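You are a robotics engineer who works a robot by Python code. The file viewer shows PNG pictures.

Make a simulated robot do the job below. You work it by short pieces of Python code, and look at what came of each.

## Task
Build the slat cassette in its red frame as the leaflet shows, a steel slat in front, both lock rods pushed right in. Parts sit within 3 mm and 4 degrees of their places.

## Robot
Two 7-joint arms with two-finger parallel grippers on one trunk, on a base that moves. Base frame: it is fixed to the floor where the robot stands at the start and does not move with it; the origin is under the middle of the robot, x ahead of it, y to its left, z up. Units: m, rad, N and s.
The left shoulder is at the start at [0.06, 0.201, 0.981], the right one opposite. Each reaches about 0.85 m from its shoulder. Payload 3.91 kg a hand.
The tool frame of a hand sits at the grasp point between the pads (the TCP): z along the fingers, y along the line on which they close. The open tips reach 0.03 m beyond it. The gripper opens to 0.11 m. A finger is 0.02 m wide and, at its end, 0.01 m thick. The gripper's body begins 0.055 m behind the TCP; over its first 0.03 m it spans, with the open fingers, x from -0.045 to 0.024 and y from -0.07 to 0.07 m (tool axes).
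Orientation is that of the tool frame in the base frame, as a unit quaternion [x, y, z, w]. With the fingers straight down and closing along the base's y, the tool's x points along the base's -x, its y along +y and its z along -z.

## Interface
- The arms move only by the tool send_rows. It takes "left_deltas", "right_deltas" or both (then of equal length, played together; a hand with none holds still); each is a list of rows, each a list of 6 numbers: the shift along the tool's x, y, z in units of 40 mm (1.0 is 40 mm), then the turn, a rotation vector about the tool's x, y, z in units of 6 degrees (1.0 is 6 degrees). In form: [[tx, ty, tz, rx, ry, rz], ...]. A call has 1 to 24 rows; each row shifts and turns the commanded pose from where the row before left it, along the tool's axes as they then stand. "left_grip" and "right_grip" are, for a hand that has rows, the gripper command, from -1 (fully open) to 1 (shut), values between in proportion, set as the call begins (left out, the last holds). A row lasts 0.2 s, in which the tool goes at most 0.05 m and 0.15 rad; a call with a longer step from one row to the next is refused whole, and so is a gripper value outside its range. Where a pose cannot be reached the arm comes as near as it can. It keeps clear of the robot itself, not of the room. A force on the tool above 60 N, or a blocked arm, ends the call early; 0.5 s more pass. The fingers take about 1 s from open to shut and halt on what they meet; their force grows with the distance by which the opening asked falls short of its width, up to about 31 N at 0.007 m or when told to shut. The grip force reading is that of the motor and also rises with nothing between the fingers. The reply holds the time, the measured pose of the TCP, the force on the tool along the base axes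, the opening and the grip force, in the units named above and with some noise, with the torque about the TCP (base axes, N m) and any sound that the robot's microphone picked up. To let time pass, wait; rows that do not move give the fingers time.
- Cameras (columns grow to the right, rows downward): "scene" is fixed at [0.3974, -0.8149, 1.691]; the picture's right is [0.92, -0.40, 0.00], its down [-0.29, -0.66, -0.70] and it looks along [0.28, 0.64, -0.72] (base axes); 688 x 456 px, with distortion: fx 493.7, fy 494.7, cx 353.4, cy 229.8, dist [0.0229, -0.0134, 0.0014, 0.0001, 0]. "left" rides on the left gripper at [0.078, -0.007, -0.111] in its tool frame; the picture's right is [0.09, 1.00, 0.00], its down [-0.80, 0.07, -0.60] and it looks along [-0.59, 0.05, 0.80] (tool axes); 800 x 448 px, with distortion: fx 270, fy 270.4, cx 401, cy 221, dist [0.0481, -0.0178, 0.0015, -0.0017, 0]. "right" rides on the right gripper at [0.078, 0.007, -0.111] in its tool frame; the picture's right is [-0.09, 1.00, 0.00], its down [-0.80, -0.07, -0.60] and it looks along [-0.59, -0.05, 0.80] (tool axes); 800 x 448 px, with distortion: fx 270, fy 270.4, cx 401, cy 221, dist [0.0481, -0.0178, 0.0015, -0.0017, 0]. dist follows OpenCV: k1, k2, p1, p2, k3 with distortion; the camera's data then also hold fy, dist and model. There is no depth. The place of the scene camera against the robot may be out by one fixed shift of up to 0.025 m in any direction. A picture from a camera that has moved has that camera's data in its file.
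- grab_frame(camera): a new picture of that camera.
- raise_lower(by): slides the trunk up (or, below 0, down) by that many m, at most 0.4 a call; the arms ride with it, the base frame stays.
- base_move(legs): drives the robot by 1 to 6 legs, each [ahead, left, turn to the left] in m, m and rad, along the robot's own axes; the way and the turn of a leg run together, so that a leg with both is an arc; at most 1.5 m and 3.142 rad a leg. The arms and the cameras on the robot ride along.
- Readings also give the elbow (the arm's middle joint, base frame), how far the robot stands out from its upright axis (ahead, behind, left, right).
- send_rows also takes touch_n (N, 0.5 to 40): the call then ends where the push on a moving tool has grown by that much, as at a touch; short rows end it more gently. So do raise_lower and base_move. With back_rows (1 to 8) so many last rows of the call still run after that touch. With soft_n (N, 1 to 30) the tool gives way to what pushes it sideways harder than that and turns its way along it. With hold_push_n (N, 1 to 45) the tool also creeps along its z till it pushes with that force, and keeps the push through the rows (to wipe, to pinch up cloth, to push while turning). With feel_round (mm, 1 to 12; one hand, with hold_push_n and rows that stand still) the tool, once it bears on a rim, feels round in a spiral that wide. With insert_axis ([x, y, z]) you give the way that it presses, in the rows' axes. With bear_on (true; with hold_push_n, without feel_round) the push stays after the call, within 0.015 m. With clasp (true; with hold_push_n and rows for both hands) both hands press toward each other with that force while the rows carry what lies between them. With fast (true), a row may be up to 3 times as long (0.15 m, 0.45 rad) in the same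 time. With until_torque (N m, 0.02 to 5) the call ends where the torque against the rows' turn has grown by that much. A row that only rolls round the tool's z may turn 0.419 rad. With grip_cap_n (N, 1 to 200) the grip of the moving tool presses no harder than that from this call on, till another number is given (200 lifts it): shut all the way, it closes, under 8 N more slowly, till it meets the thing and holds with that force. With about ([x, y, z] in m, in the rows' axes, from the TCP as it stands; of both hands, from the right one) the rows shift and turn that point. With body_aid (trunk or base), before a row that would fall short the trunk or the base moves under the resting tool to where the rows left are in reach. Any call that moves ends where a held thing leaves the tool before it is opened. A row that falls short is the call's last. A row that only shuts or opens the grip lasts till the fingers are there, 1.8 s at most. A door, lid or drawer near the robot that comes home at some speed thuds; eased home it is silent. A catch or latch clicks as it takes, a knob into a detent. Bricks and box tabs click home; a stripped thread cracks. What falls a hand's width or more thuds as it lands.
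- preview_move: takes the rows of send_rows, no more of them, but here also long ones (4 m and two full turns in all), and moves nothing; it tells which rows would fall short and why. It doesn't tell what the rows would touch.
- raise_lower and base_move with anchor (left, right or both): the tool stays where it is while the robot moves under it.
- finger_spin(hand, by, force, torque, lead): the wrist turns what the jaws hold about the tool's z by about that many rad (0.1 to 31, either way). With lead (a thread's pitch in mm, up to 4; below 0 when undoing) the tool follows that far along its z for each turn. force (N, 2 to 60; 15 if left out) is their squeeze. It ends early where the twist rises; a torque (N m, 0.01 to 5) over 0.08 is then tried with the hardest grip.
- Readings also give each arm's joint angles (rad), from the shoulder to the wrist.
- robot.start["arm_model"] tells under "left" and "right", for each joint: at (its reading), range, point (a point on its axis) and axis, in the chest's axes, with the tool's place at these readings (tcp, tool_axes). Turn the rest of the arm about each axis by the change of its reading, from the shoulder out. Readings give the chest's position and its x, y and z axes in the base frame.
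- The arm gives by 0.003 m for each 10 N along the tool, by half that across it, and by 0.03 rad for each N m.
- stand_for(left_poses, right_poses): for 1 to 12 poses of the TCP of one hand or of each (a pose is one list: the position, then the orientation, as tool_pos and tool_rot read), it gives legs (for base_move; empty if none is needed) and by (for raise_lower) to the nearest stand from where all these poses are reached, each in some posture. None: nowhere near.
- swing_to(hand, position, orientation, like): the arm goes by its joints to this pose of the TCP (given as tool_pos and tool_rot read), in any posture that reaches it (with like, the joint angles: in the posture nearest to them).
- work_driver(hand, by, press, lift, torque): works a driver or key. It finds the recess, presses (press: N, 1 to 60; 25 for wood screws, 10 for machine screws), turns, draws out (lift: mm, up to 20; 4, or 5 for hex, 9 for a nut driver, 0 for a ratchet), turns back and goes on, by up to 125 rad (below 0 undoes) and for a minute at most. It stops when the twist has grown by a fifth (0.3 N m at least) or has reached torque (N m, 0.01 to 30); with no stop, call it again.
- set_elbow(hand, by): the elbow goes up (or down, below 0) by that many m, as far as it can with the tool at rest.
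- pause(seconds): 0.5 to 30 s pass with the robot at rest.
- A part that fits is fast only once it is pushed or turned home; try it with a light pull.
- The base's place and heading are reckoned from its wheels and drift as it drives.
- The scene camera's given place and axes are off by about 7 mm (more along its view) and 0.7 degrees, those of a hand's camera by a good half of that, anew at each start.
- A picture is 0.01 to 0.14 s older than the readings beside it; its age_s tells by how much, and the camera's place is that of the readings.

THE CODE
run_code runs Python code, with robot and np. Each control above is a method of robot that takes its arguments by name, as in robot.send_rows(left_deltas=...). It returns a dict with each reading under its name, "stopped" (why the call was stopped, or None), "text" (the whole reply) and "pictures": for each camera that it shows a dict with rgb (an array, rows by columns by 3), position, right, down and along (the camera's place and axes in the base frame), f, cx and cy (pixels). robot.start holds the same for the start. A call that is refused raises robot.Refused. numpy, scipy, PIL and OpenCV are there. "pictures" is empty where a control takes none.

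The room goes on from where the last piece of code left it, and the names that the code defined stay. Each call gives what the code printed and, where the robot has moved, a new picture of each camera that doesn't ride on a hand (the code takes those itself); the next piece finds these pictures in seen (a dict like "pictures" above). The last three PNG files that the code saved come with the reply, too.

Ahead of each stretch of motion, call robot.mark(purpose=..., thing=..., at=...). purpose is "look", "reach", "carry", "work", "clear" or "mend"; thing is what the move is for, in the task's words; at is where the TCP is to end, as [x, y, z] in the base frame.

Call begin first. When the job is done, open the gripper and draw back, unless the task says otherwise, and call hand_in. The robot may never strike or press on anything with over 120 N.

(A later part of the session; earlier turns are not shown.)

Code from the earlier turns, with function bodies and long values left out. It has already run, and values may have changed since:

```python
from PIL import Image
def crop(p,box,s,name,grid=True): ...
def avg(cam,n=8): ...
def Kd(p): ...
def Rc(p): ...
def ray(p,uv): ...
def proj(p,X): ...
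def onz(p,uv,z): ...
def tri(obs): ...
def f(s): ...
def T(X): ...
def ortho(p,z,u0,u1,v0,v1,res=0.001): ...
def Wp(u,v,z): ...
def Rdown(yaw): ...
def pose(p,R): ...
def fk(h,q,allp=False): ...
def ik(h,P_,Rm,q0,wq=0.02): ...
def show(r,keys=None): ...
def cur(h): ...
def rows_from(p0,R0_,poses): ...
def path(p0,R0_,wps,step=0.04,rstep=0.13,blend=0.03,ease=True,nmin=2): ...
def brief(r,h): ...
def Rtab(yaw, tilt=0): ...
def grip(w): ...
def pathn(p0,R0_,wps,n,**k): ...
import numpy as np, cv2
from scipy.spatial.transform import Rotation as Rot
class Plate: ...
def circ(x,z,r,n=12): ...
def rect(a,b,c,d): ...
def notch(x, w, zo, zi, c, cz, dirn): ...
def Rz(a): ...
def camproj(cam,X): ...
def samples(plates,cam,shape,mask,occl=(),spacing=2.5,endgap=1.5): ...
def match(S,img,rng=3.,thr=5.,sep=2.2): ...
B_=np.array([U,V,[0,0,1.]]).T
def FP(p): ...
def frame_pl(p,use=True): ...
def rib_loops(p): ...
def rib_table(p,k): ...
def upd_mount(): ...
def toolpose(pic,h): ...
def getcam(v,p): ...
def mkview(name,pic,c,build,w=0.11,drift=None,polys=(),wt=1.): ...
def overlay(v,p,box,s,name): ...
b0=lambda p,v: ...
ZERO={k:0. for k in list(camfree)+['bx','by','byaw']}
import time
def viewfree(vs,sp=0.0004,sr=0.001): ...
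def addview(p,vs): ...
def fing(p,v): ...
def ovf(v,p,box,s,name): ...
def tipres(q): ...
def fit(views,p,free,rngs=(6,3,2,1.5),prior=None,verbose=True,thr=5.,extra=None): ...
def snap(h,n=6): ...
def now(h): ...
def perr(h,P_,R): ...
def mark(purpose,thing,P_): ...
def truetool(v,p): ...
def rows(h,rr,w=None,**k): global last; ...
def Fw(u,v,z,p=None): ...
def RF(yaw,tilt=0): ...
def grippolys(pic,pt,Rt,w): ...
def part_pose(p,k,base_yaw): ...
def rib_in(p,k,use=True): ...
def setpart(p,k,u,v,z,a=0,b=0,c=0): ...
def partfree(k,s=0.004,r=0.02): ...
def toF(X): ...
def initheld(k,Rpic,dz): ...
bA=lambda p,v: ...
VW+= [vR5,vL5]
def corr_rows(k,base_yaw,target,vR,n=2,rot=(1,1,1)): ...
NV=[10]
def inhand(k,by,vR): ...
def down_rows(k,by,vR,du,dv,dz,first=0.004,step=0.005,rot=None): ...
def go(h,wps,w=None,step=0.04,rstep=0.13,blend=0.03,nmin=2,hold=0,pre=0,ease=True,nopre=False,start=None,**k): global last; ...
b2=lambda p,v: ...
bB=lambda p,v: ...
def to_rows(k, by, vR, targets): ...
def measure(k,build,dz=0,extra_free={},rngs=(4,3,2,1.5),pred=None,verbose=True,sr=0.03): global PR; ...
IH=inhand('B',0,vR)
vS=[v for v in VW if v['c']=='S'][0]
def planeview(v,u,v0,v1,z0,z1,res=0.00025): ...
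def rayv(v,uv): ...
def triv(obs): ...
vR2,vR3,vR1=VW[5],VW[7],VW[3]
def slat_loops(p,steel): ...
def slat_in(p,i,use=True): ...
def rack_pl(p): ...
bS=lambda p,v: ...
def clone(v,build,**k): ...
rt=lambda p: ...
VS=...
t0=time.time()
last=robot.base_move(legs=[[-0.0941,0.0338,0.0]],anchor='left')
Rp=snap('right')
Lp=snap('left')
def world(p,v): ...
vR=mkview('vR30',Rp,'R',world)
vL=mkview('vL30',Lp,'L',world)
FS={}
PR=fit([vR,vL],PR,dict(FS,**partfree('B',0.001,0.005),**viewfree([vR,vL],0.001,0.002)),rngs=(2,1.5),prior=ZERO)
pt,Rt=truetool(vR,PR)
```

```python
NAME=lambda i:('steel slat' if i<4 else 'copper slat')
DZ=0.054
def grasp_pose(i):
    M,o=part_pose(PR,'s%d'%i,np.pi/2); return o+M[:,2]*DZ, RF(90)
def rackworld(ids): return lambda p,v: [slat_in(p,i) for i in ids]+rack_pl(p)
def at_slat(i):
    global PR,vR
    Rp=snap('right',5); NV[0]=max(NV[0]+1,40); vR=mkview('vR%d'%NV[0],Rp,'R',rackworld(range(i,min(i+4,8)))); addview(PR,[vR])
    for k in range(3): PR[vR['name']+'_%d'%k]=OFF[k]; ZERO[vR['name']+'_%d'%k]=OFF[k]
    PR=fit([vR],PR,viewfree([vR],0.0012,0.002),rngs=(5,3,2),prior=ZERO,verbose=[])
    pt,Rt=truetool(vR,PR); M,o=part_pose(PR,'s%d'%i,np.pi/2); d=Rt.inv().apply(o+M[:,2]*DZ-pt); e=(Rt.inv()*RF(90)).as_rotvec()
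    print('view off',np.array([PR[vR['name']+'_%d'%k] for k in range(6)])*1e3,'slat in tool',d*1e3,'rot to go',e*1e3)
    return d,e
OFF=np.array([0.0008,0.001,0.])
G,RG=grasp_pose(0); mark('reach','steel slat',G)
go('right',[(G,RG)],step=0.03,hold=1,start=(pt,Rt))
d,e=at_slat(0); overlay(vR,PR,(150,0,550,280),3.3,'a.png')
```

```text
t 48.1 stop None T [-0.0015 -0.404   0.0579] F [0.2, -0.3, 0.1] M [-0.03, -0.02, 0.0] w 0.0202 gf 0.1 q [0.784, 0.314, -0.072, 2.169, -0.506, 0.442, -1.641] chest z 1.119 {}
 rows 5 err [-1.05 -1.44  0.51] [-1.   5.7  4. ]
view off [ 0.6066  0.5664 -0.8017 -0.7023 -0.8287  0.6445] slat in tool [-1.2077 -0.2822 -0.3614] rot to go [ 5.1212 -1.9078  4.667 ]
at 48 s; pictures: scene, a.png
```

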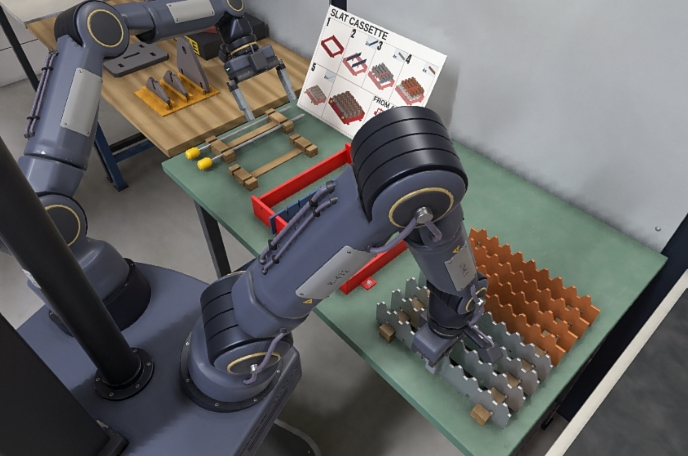

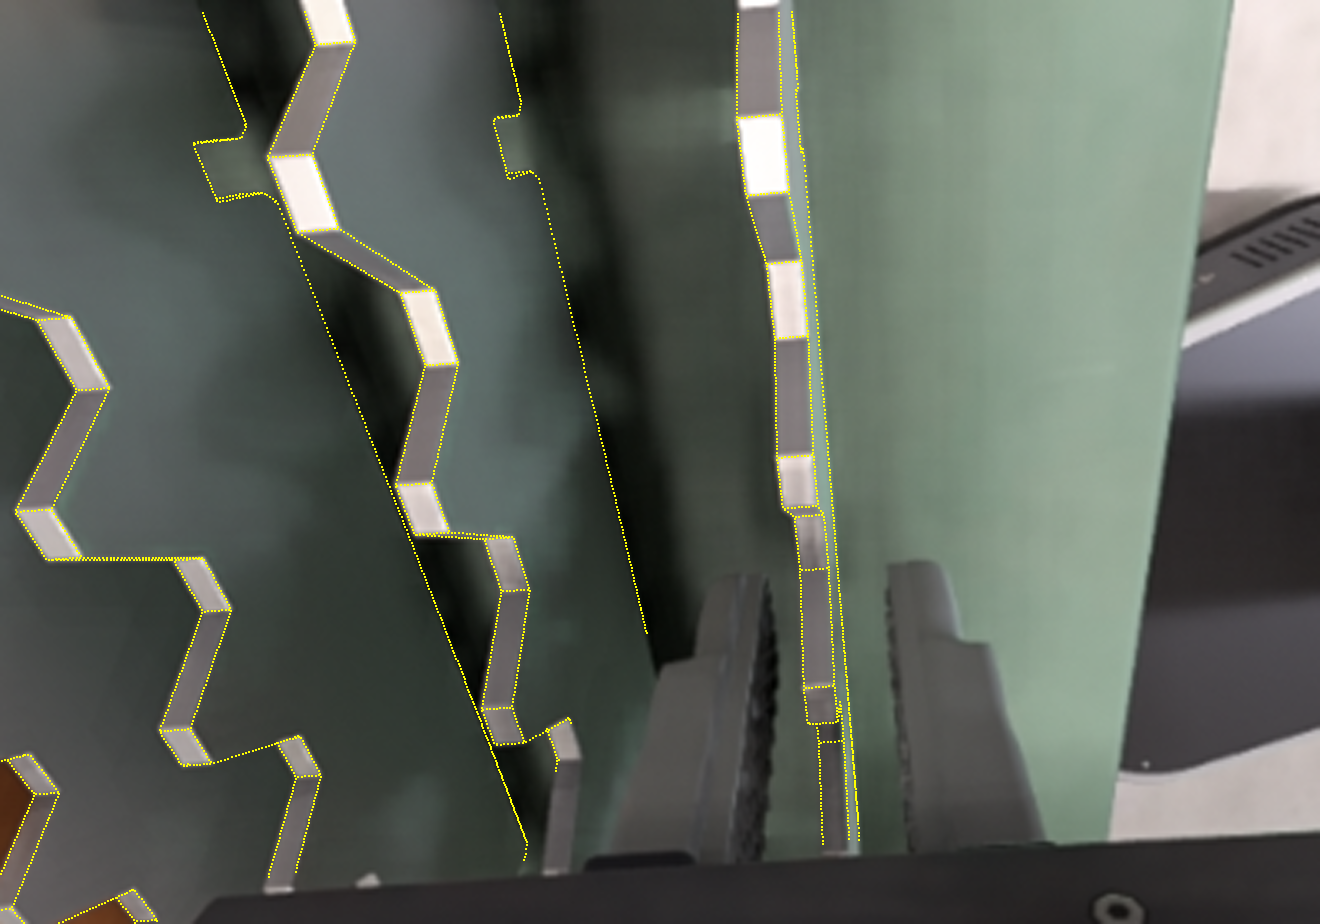

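```python
SLOT={0:0,1:2,2:4,3:6,4:1,5:3,6:5,7:7}
def slot_u(i): return (PR['Au']+PR['Bu'])/2+(SLOT[i]-3.5)*0.034
PLACED=[]
def bF(i): 
    ids=list(PLACED)+[i]
    return lambda p,v: frame_pl(p)+[rib_in(p,'A'),rib_in(p,'B')]+[slat_in(p,k) for k in ids]
def pick_carry(i,d,e,zc=0.112,zh=0.070):
    global vR,vL,IH
    pt,Rt=truetool(vR,PR); M,o=part_pose(PR,'s%d'%i,np.pi/2)
    mark('reach',NAME(i),pt)
    rows('right',[[d[0]/0.04,d[1]/0.04,0,0,0,0.5*e[2]/np.radians(6)],[0]*6,[0]*6],w=0)
    assert 0.0025<last['right_gripper_width']<0.0055 and last['right_grip_force']>20
    pt=pt+Rt.apply([d[0],d[1],0]); dz=DZ+d[2]; Rt=Rt*Rot.from_rotvec([0,0,0.5*e[2]])
    IH=(np.diag([-1.,1,-1]),np.array([0,0,dz]),np.pi/2)
    u=slot_u(i); mark('carry',NAME(i),Fw(u,0,0.023+dz))
    top=Fw(u,0,zc+dz); a=pt.copy(); a[2]=top[2]
    go('right',[(a,RF(90)),(top,RF(90)),(Fw(u,0,zh+dz+0.002),RF(90))],step=0.04,blend=0.018,hold=2,start=(pt,Rt))
    vR,vL=measure('s%d'%i,bF(i),pred=IH,sr=0.015)
    IH=inhand('s%d'%i,np.pi/2,vR); print('target u',u*1e3,'in hand',IH[1]*1e3,Rot.from_matrix(IH[0]@np.diag([-1.,1,-1])).as_rotvec()*1e3)
pick_carry(0,d,e,zc=0.092)
overlay(vL,PR,(255,0,595,260),4,'a.png'); overlay(vR,PR,(50,0,600,280),2.6,'b.png')
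```

```text
t 48.8 stop None T [-0.0012 -0.4035  0.0578] F [0.8, 0.9, 0.9] M [0.08, 0.05, -0.02] w 0.0039 gf 31.0 q [0.778, 0.314, -0.075, 2.176, -0.51, 0.433, -1.63] chest z 1.119 {'left_mean force': [0.18, 0.17, 0.24], 'right_mean force': [0.31, 0.03, 0.44]}
t 52.1 stop None T [ 0.0317 -0.0009  0.1249] F [0.5, 0.1, -5.7] M [0.02, 0.0, 0.01] w 0.0038 gf 31.1 q [-0.162, 0.686, 0.297, 1.854, -0.679, 0.89, -0.304] chest z 1.1199 {'left_mean force': [0.23, -0.22, 0.11], 'right_mean force': [-0.03, 0.21, -6.4]}
 rows 16 err [-1.04  3.43 -1.03] [ 3.1 -5.9 -9.2]
pred [34.42  3.59 70.97  3.07 -5.92 -9.15]
vR41:n1660,0.28 vL41:n1199,0.11 
s0u=35.52(0.12) s0v=2.99(0.45) s0z=71.81(0.41) s0a=11.23(5.75) s0b=-7.84(2.11) s0c=-6.75(1.28)
target u 35.151547157797324 in hand [-0.1331  0.1548 53.8683] [ 1.3826 -6.2825 -0.2407]
at 52 s; pictures: scene, a.png, b.png
```

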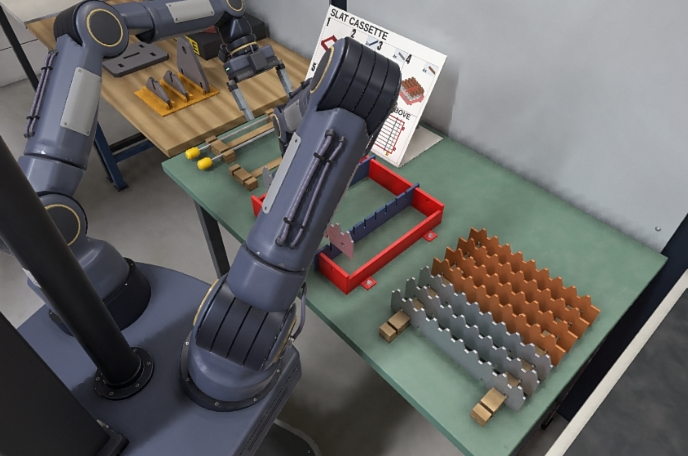

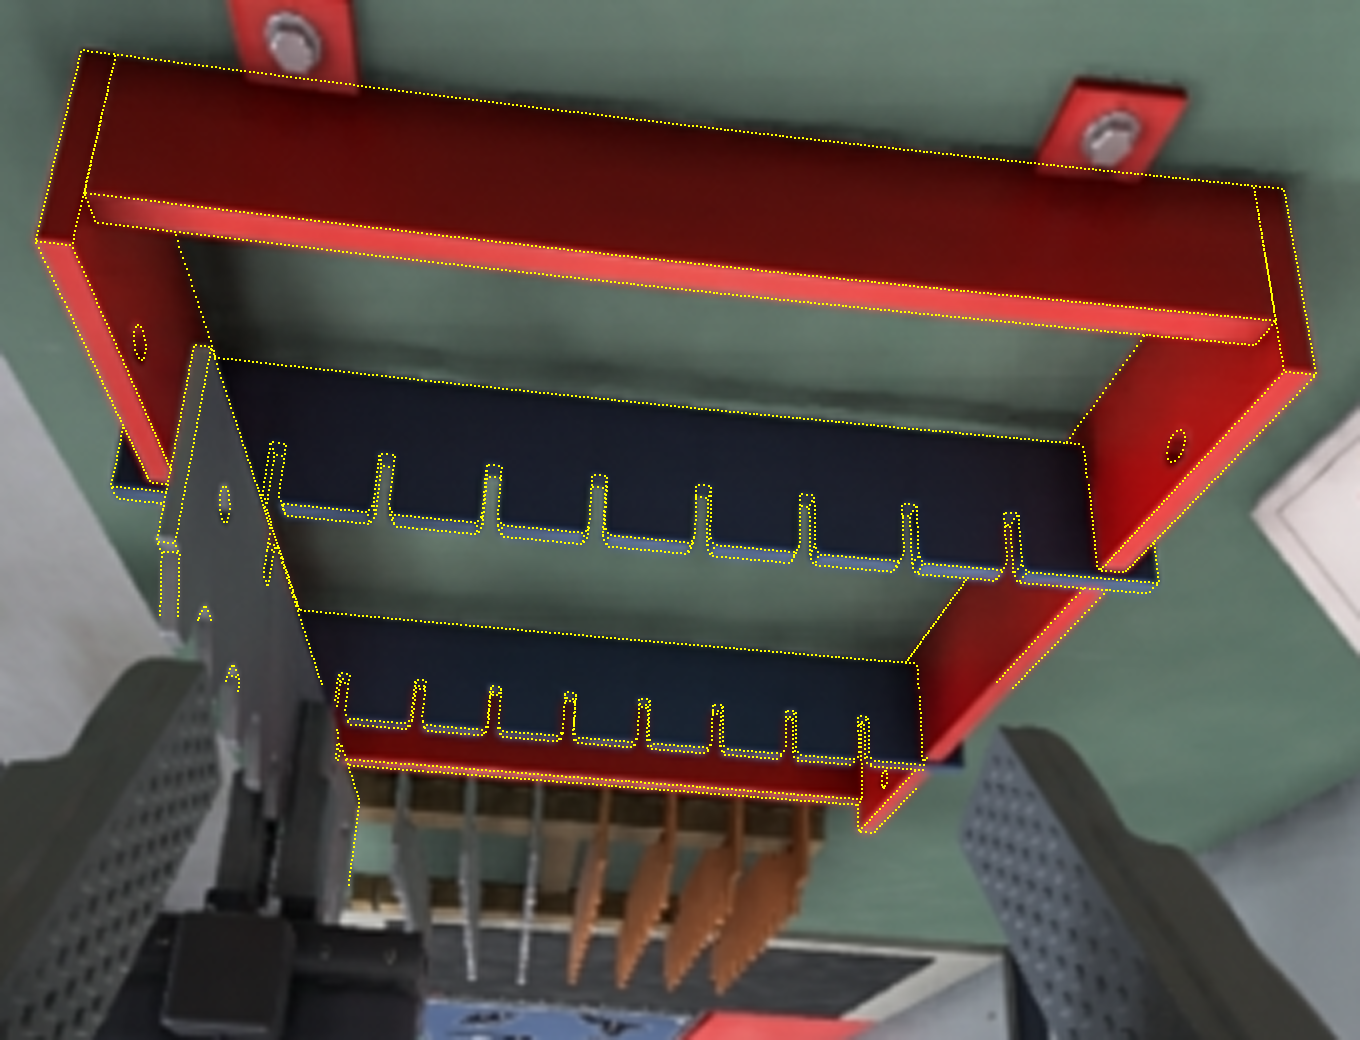

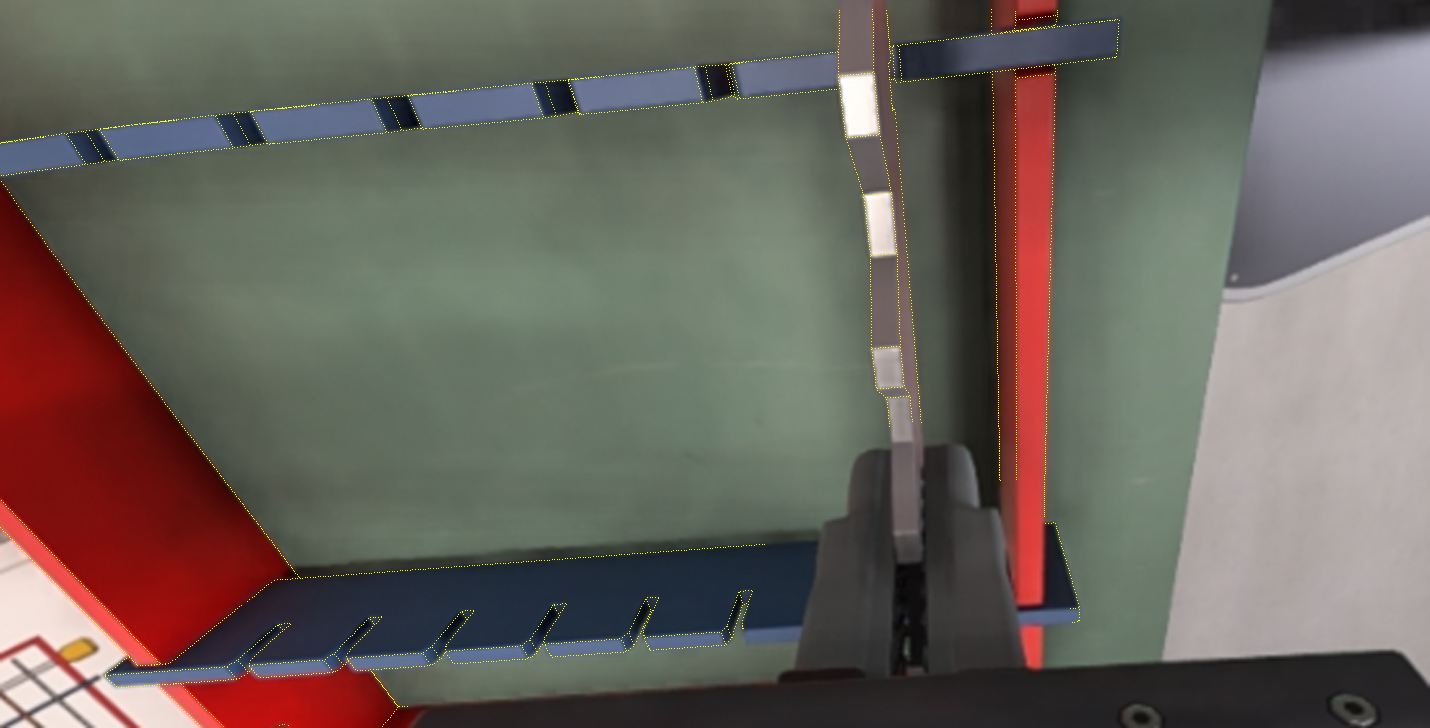

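```python
vR41,vL41=vR,vL
PR=fit([vR,vL],PR,dict(partfree('s0',0.002,0.006),**partfree('A',0.001,0.02),**partfree('B',0.001,0.02),**viewfree([vR,vL],0.001,0.0015),pr=.0003,nw=.0003),rngs=(2,1.5,1.5),prior=dict(ZERO,s0a=0.004))
for v in (vR,vL): print(v['name'],np.array([PR[v['name']+'_%d'%k] for k in range(6)])*1e3)
```

```text
vR41:n1845,0.17 vL41:n1194,0.11 
s0u=35.58(0.13) s0v=3.43(0.37) s0z=72.04(0.45) s0a=7.59(4.33) s0b=-8.06(2.07) s0c=-7.33(1.25) Au=154.44(0.15) Av=74.89(0.17) Az=9.58(0.13) Aa=-0.50(3.29) Ab=-0.90(1.20) Ac=0.14(1.13) Bu=154.00(0.24) Bv=-74.22(0.13) Bz=9.51(0.28) Ba=0.01(1.44) Bb=0.08(2.30) Bc=-1.54(0.65) pr=34.09(0.07) nw=4.80(0.13)
vR41 [ 1.3665  0.2842  0.9734  0.9408 -0.0186  1.0182]
vL41 [-0.0802  0.4028 -0.9277  1.3482  0.2359  0.532 ]
at 52 s; pictures: none, as the robot has not moved
```

```python
VC=0.0003
def approach(i,z1=0.0485,g=0.6):
    global vR,vL,IH
    k='s%d'%i; c=np.array([PR[x] for x in partfree(k)]); u=slot_u(i); r=c[3:]*(1-g)
    tg=[((c[0]+u)/2,(c[1]+VC)/2,c[2]-0.0025,*((c[3:]+r)/2)),(u,VC,c[2]-0.006,*r)]
    n=max(1,int(np.ceil((c[2]-0.006-z1)/0.005))); tg+=[(u,VC,z,*r) for z in np.linspace(c[2]-0.006,z1,n+1)[1:]]
    rows('right',to_rows(k,np.pi/2,vR,tg),touch_n=5)
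    vR,vL=measure(k,bF(i),pred=IH,sr=0.008); IH=inhand(k,np.pi/2,vR); print('target u',u*1e3)
def seat(i,g=0.6,zend=0.0195,tn=9):
    global vR,vL,IH
    k='s%d'%i; c=np.array([PR[x] for x in partfree(k)]); u=slot_u(i); r=c[3:]*(1-g)
    tg=[(u,VC,c[2]-0.002,*r)]; n=int(np.ceil((c[2]-0.002-zend)/0.005)); tg+=[(u,VC,z,*r) for z in np.linspace(c[2]-0.002,zend,n+1)[1:]]
    rows('right',to_rows(k,np.pi/2,vR,tg),touch_n=tn)
    vR,vL=measure(k,bF(i),pred=IH,sr=0.02); IH=inhand(k,np.pi/2,vR)
IH=inhand('s0',np.pi/2,vR)
approach(0)
```

```text
t 53.7 stop None T [ 0.033  -0.0053  0.1027] F [-3.4, -0.9, -4.8] M [-0.06, 0.12, -0.07] w 0.0038 gf 30.9 q [-0.133, 0.738, 0.297, 1.862, -0.726, 0.853, -0.288] chest z 1.1202 {}
pred [34.71 -0.09 50.27 -0.2   4.07  1.05]
vR42:n1302,0.19 vL42:n1188,0.12 
s0u=35.47(0.12) s0v=0.29(0.42) s0z=49.03(0.46) s0a=5.53(5.35) s0b=3.03(1.97) s0c=-3.25(1.08)
target u 35.22127226343301
at 54 s; pictures: scene
```

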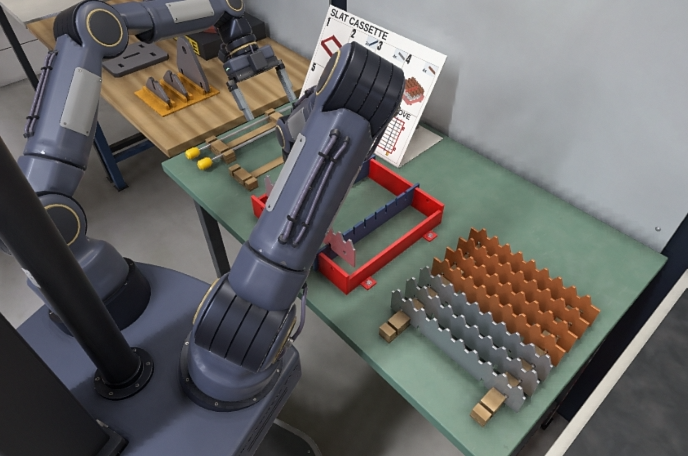

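```python
def seat(i,g=0.6,zend=0.0195,tn=9):
    global vR,vL,IH
    k='s%d'%i; c=np.array([PR[x] for x in partfree(k)]); u=slot_u(i); v=VC; r=c[3:]*(1-g)
    F=np.array(last['right_ft_force'])@B_
    if abs(F[0])>1.5: u+=F[0]*0.00013
    if abs(F[1])>1.5: v+=F[1]*0.00013
    tg=[(u,v,c[2]-0.002,*r)]; n=int(np.ceil((c[2]-0.002-zend)/0.005)); tg+=[(u,v,z,*r) for z in np.linspace(c[2]-0.002,zend,n+1)[1:]]
    rows('right',to_rows(k,np.pi/2,vR,tg),touch_n=tn)
    vR,vL=measure(k,bF(i),pred=IH,sr=0.012); IH=inhand(k,np.pi/2,vR)
seat(0)
overlay(vL,PR,(255,0,595,260),4,'a.png'); overlay(vR,PR,(50,0,600,280),2.6,'b.png')
```

```text
t 55.5 stop None T [ 0.0335 -0.0045  0.0771] F [-1.6, 0.8, -0.2] M [0.22, 0.15, 0.03] w 0.0038 gf 30.6 q [-0.143, 0.794, 0.257, 1.873, -0.777, 0.784, -0.248] chest z 1.1204 {}
pred [33.91  0.41 23.47  6.48 -1.88 -0.75]
vR43:n1383,0.18 vL43:n1198,0.12 
s0u=35.68(0.11) s0v=2.07(0.48) s0z=23.17(0.49) s0a=14.92(6.43) s0b=-4.61(1.80) s0c=-4.66(1.09)
at 55 s; pictures: scene, a.png, b.png
```

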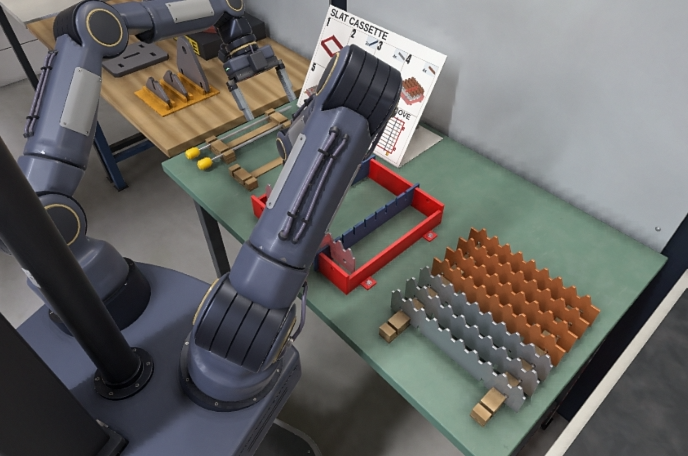

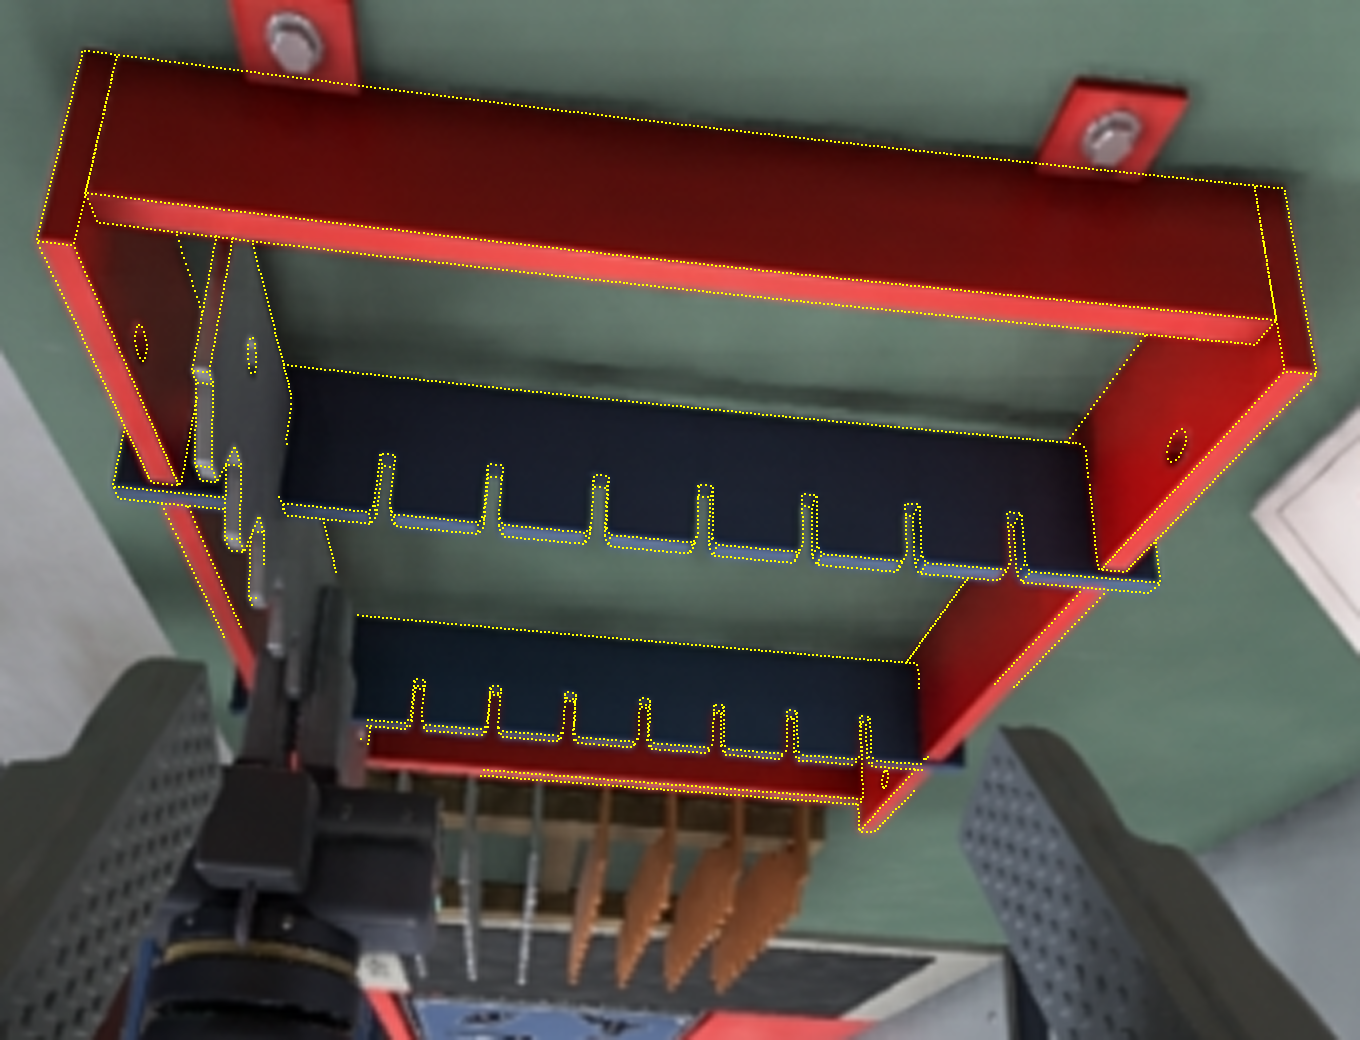

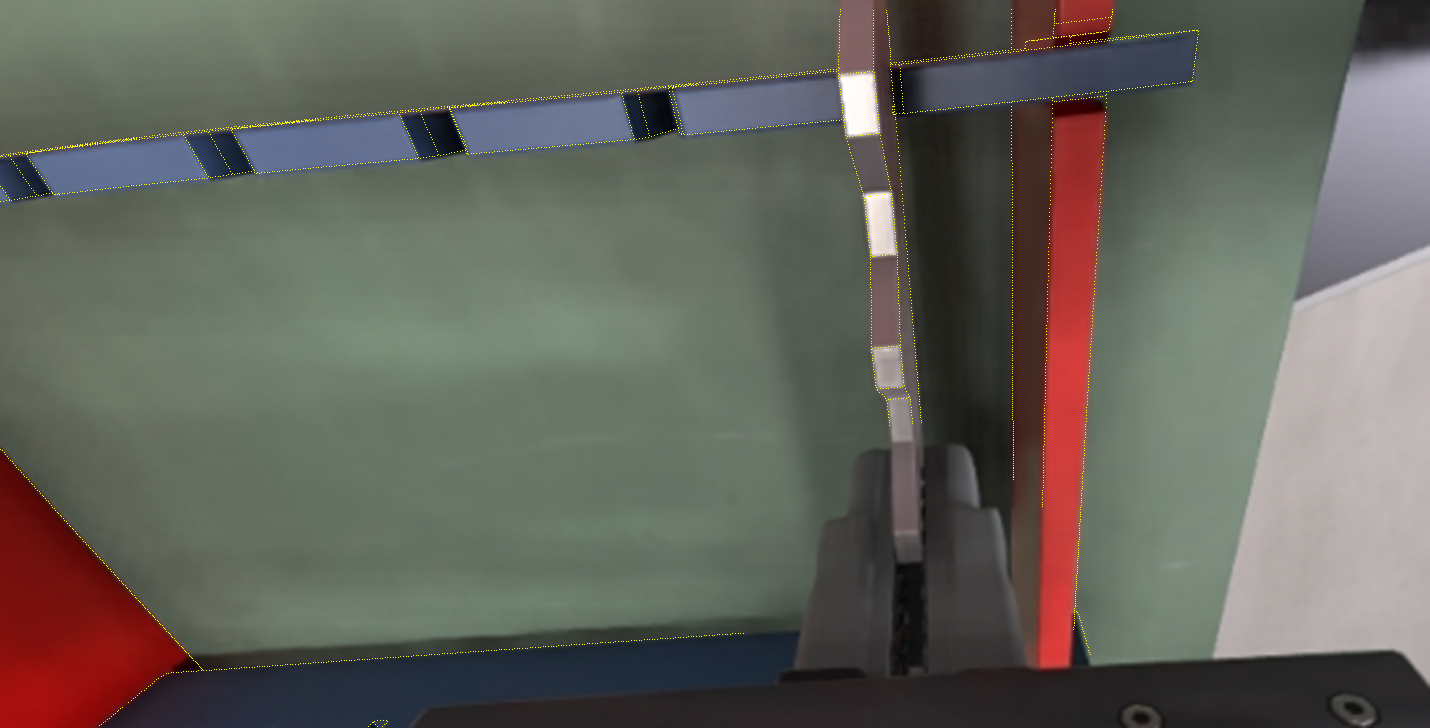

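```python
def release_next(i,j,ff=(0,0.002,0)):
    global vR
    pt,Rt=truetool(vR,PR); up=pt.copy(); up[2]=Fw(0,0,0.143)[2]
    mark('clear',NAME(i),up); rows('right',[[0]*6],w=0.018); PLACED.append(i)
    G,RG=grasp_pose(j); mark('reach',NAME(j),G); G=G+B_@np.array(ff); a=G.copy(); a[2]=up[2]
    go('right',[(up,Rt),(a,RG),(G,RG)],step=0.042,blend=0.02,hold=1,start=(pt,Rt))
    return at_slat(j)
def check_left(ids):
    global PR
    Lp=snap('left',5); NV[0]+=1; ii=list(PLACED); v=mkview('vL%d'%NV[0],Lp,'L',lambda p,v: frame_pl(p)+[rib_in(p,'A'),rib_in(p,'B')]+[slat_in(p,k) for k in ii]); addview(PR,[v])
    fr={}
    for i in ids: setpart(PR,'s%d'%i,slot_u(i),VC,0.0232); fr.update({'s%du'%i:.001,'s%dv'%i:.0007,'s%dz'%i:.003,'s%da'%i:.015,'s%db'%i:.03,'s%dc'%i:.005})
    PR=fit([v],PR,dict(fr,**viewfree([v],0.001,0.002)),rngs=(3,2,1.5),prior=ZERO); return v
d,e=release_next(0,1); overlay(vR,PR,(150,0,550,280),3.3,'a.png')
v=check_left([0]); overlay(v,PR,(255,0,595,260),4,'b.png')
```

```text
t 56.9 stop None T [ 0.0325 -0.0041  0.0775] F [0.4, -0.3, -0.2] M [0.03, 0.02, 0.02] w 0.0179 gf 0.2 q [-0.141, 0.792, 0.26, 1.871, -0.773, 0.787, -0.251] chest z 1.1203 {'left_mean force': [0.06, -0.37, -0.21], 'right_mean force': [-0.51, 0.03, -2.08]}
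t 60.5 stop None T [ 0.0413 -0.4049  0.0554] F [-0.1, 0.8, 0.2] M [-0.04, 0.01, 0.01] w 0.0179 gf 0.0 q [0.791, 0.391, 0.007, 2.037, -0.518, 0.515, -1.592] chest z 1.1204 {}
 rows 16 err [ 0.62 -2.71 -1.97] [ 1.1 -2.7  9.2]
view off [ 1.2627  0.3201 -0.7303 -1.4415 -0.8445  0.4389] slat in tool [-1.0199  1.906  -2.8352] rot to go [-2.9983 -0.5757  9.6091]
vL45:n1278,0.11 
s0u=35.44(0.46) s0v=0.21(0.68) s0z=24.26(1.56) s0a=-0.07(10.02) s0b=0.85(5.80) s0c=-1.08(2.28)
at 60 s; pictures: scene, a.png, b.png
```

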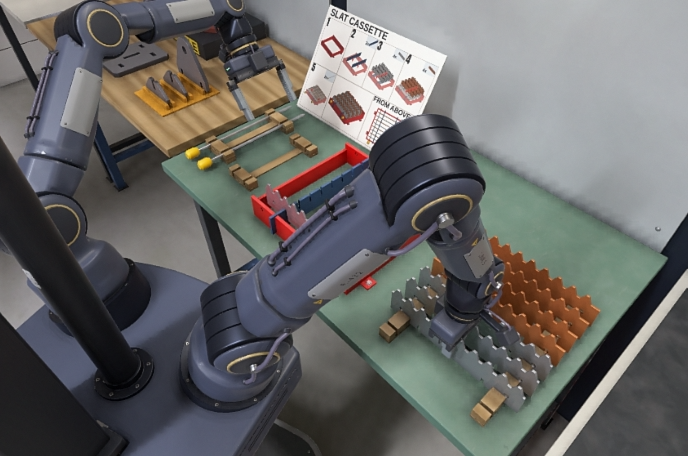

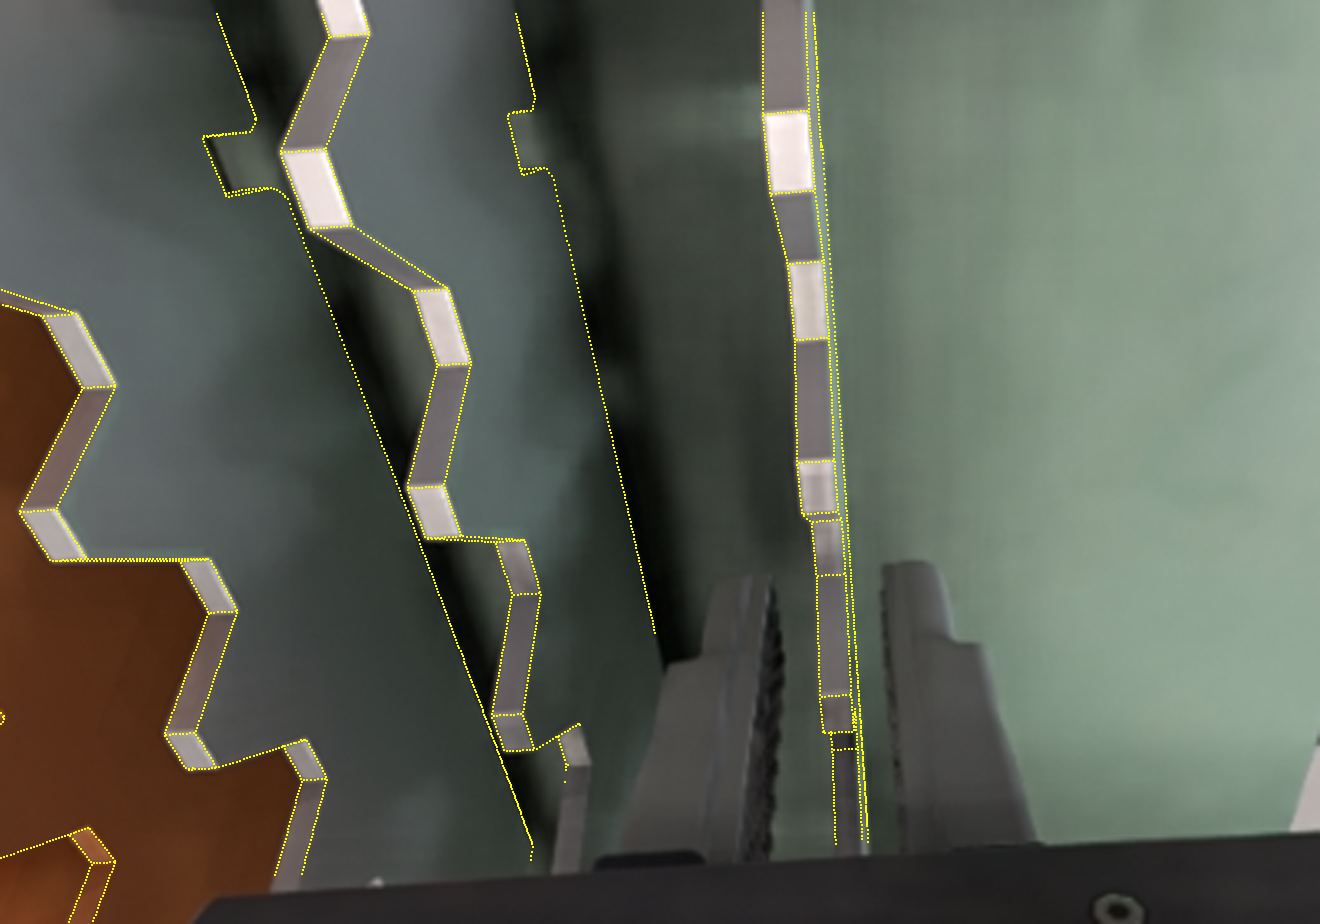

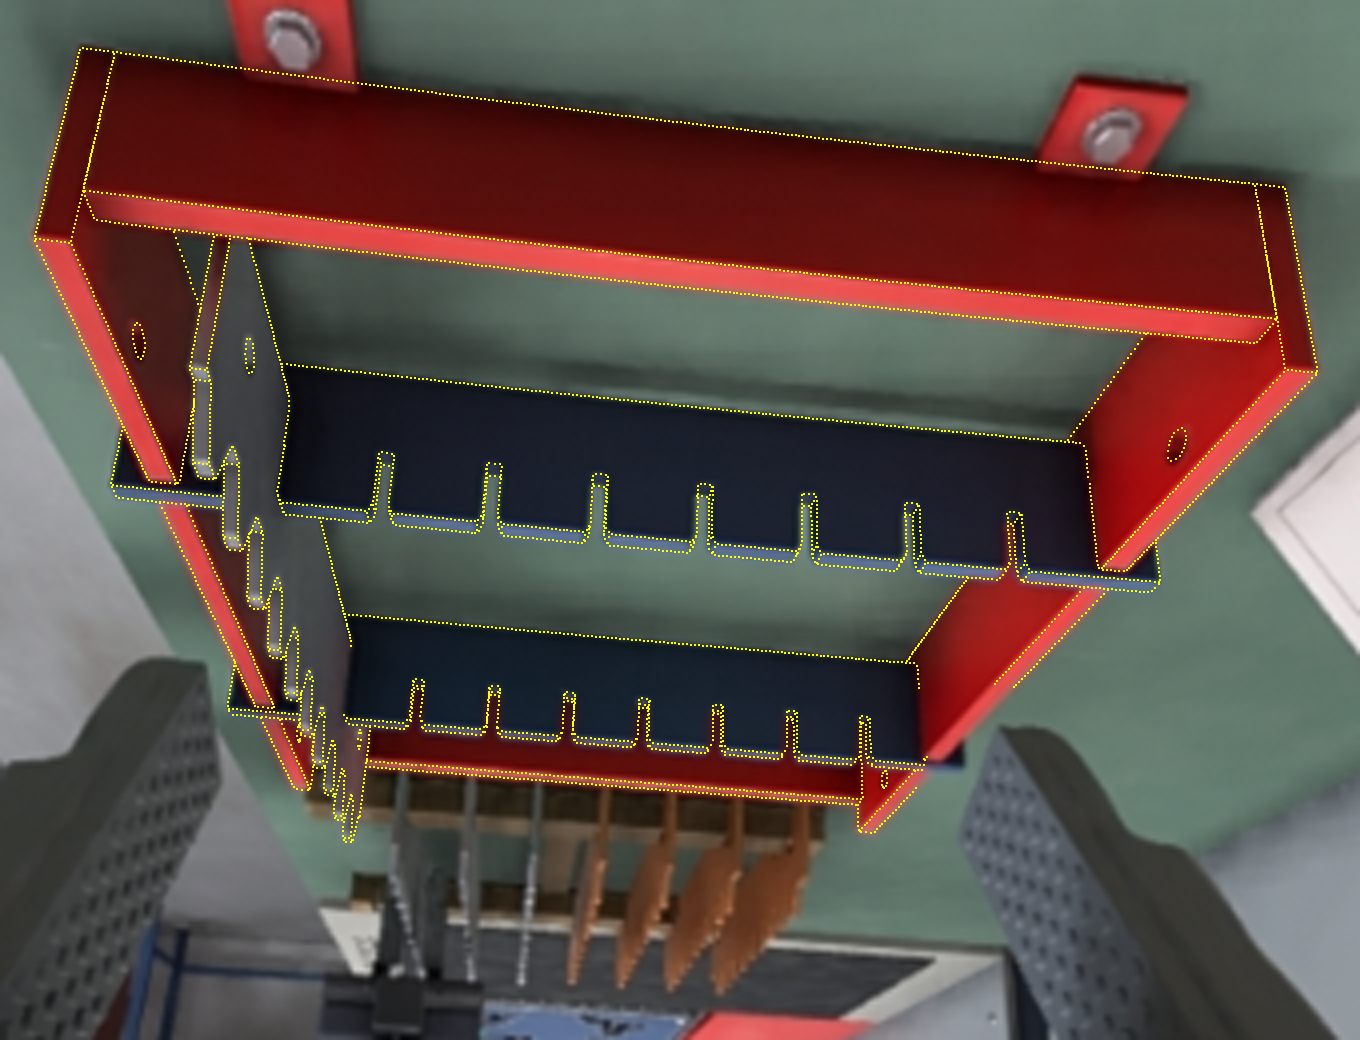

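```python
def measure(k,build,dz=0,extra_free={},rngs=(4,3,2,1.5),pred=None,verbose=True,sr=0.03,sa=0.004):
    global PR
    Rp=snap('right',5); Lp=snap('left',5); NV[0]+=1
    pt,Rt=toolpose(Rp,'right')
    vR=mkview('vR%d'%NV[0],Rp,'R',build); vL=mkview('vL%d'%NV[0],Lp,'L',build,polys=grippolys(Lp,pt,Rt,Rp['w'])); addview(PR,[vR,vL])
    if pred is not None:
        Mh,oh,by=pred; M=Rt.as_matrix()@Mh; o=pt+Rt.apply(oh)+OFF; Mf,of=FP(PR)
        setpart(PR,k,*((o-of)@Mf),*Rot.from_matrix(Mf.T@M@Rz(-by)).as_rotvec())
        print('pred',np.array([PR[x] for x in partfree(k)]).round(5)*1e3)
    for q in range(3): PR[vR['name']+'_%d'%q]=OFF[q]; ZERO[vR['name']+'_%d'%q]=OFF[q]
    fr=partfree(k,0.003,sr); fr[k+'a']=sa
    PR=fit([vR,vL],PR,dict(fr,**extra_free,**viewfree([vR,vL],0.0008,0.0015)),rngs=rngs,prior=ZERO,verbose=verbose)
    return vR,vL
OFF=np.array([0.001,0.0005,0.])
def pick_carry(i,d,e,zc=0.112,zh=0.070,ff=(0.0005,-0.002,0)):
    global vR,vL,IH
    pt,Rt=truetool(vR,PR); M,o=part_pose(PR,'s%d'%i,np.pi/2)
    mark('reach',NAME(i),pt)
    rows('right',[[d[0]/0.04,d[1]/0.04,0,0,0,0.5*e[2]/np.radians(6)],[0]*6,[0]*6],w=0)
    assert 0.0025<last['right_gripper_width']<0.0055 and last['right_grip_force']>20
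    pt=pt+Rt.apply([d[0],d[1],0]); dz=DZ+d[2]; Rt=Rt*Rot.from_rotvec([0,0,0.5*e[2]])
    IH=(Rot.from_rotvec([0,e[1],0]).as_matrix()@np.diag([-1.,1,-1]),np.array([0,0,dz]),np.pi/2)
    u=slot_u(i); mark('carry',NAME(i),Fw(u,0,0.023+dz))
    top=Fw(u+ff[0],ff[1],zc+dz); a=pt.copy(); a[2]=top[2]; Rg=RF(90)*Rot.from_rotvec([0,-e[1],0])
    go('right',[(a,Rg),(top,Rg),(Fw(u+ff[0],ff[1],zh+dz+0.001),Rg)],step=0.04,blend=0.018,hold=2,start=(pt,Rt))
    vR,vL=measure('s%d'%i,bF(i),pred=IH,sr=0.015)
    IH=inhand('s%d'%i,np.pi/2,vR); print('target u',u*1e3,'in hand',IH[1]*1e3,Rot.from_matrix(IH[0]@np.diag([-1.,1,-1])).as_rotvec()*1e3)
def both(): 
    a=overlay(vL,PR,(255,0,595,260),2.5,None); b=overlay(vR,PR,(190,0,530,260),2.5,None); Image.fromarray(np.hstack([a,b])).save('a.png')
pick_carry(1,d,e,zc=0.10); both()
```

```text
t 61.1 stop None T [ 0.0397 -0.4033  0.0563] F [-0.6, -0.1, 0.1] M [0.01, 0.04, 0.01] w 0.0037 gf 31.0 q [0.787, 0.387, 0.003, 2.044, -0.518, 0.513, -1.58] chest z 1.1204 {'left_mean force': [0.35, -0.29, -0.03], 'right_mean force': [-0.51, -0.46, 0.37]}
t 64.6 stop None T [ 0.1022 -0.0064  0.1235] F [0.1, 0.3, -5.7] M [0.04, -0.02, 0.0] w 0.0037 gf 30.7 q [-0.073, 0.77, 0.291, 1.641, -0.667, 0.979, -0.483] chest z 1.1197 {'left_mean force': [-0.19, 0.28, 0.04], 'right_mean force': [-0.05, 0.06, -6.06]}
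 rows 17 err [0.78 0.   2.28] [-2.  -2.3 -1.3]
pred [105.73  -1.98  73.28  -1.98  -2.33  -1.35]
vR46:n1745,0.24 vL46:n1289,0.12 
s1u=105.15(0.15) s1v=-1.56(0.29) s1z=71.16(0.58) s1a=-1.58(3.79) s1b=-3.93(2.44) s1c=-1.51(1.13)
target u 103.22127226343301 in hand [-0.0611  0.2107 52.185 ] [ 2.2162 -2.933  -1.93  ]
at 65 s; pictures: scene, a.png
```

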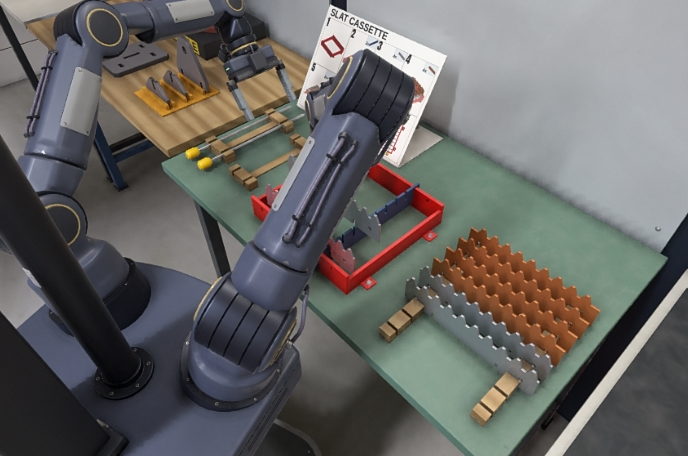

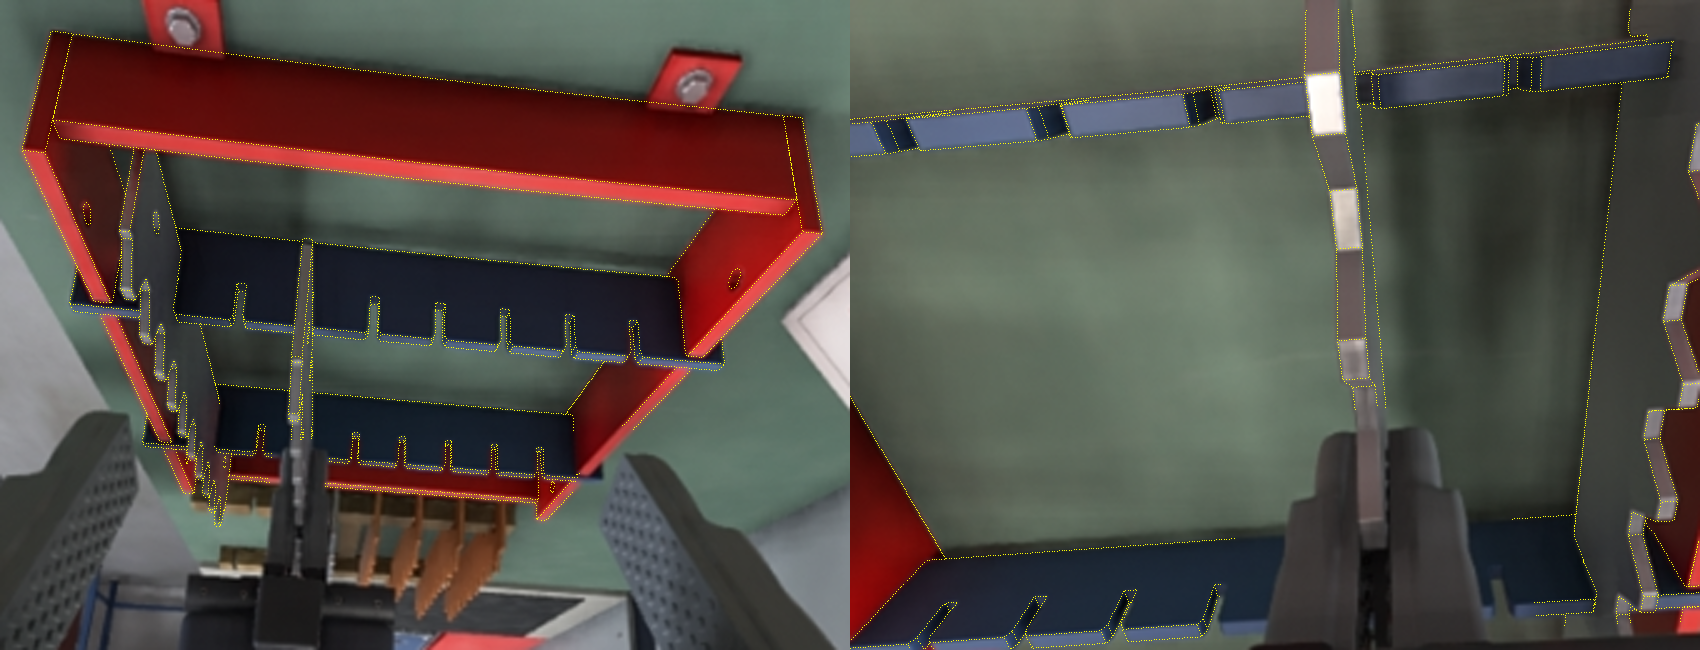

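```python
def place(i):
    k='s%d'%i
    approach(i)
    assert last['stopped'] is None
    assert abs(PR[k+'u']-slot_u(i))+0.075*abs(PR[k+'c'])<0.0019 and abs(PR[k+'v']-VC)<0.0016
    seat(i); both()
place(1)
```

```text
t 66.2 stop None T [ 0.1003 -0.0024  0.0987] F [-0.8, 0.7, -5.8] M [-0.05, 0.04, -0.02] w 0.0037 gf 30.9 q [-0.072, 0.819, 0.274, 1.644, -0.686, 0.932, -0.468] chest z 1.1197 {}
pred [103.36   1.78  48.88   2.71   4.51  -0.18]
vR47:n1745,0.23 vL47:n1287,0.11 
s1u=103.29(0.13) s1v=1.79(0.29) s1z=47.57(0.57) s1a=3.23(3.81) s1b=4.16(2.19) s1c=-1.47(1.05)
target u 103.22127226343301
t 67.9 stop None T [ 0.1021 -0.003   0.0733] F [-1.1, -0.2, 1.9] M [-0.41, -0.11, -0.04] w 0.0037 gf 31.4 q [-0.068, 0.866, 0.246, 1.653, -0.716, 0.871, -0.45] chest z 1.1199 {}
pred [103.36   0.29  23.34   4.52   1.72   0.63]
vR48:n1654,0.23 vL48:n1262,0.12 
s1u=103.27(0.10) s1v=0.84(0.29) s1z=22.70(0.56) s1a=4.92(3.80) s1b=0.92(1.50) s1c=-2.30(1.11)
at 68 s; pictures: scene, a.png
```

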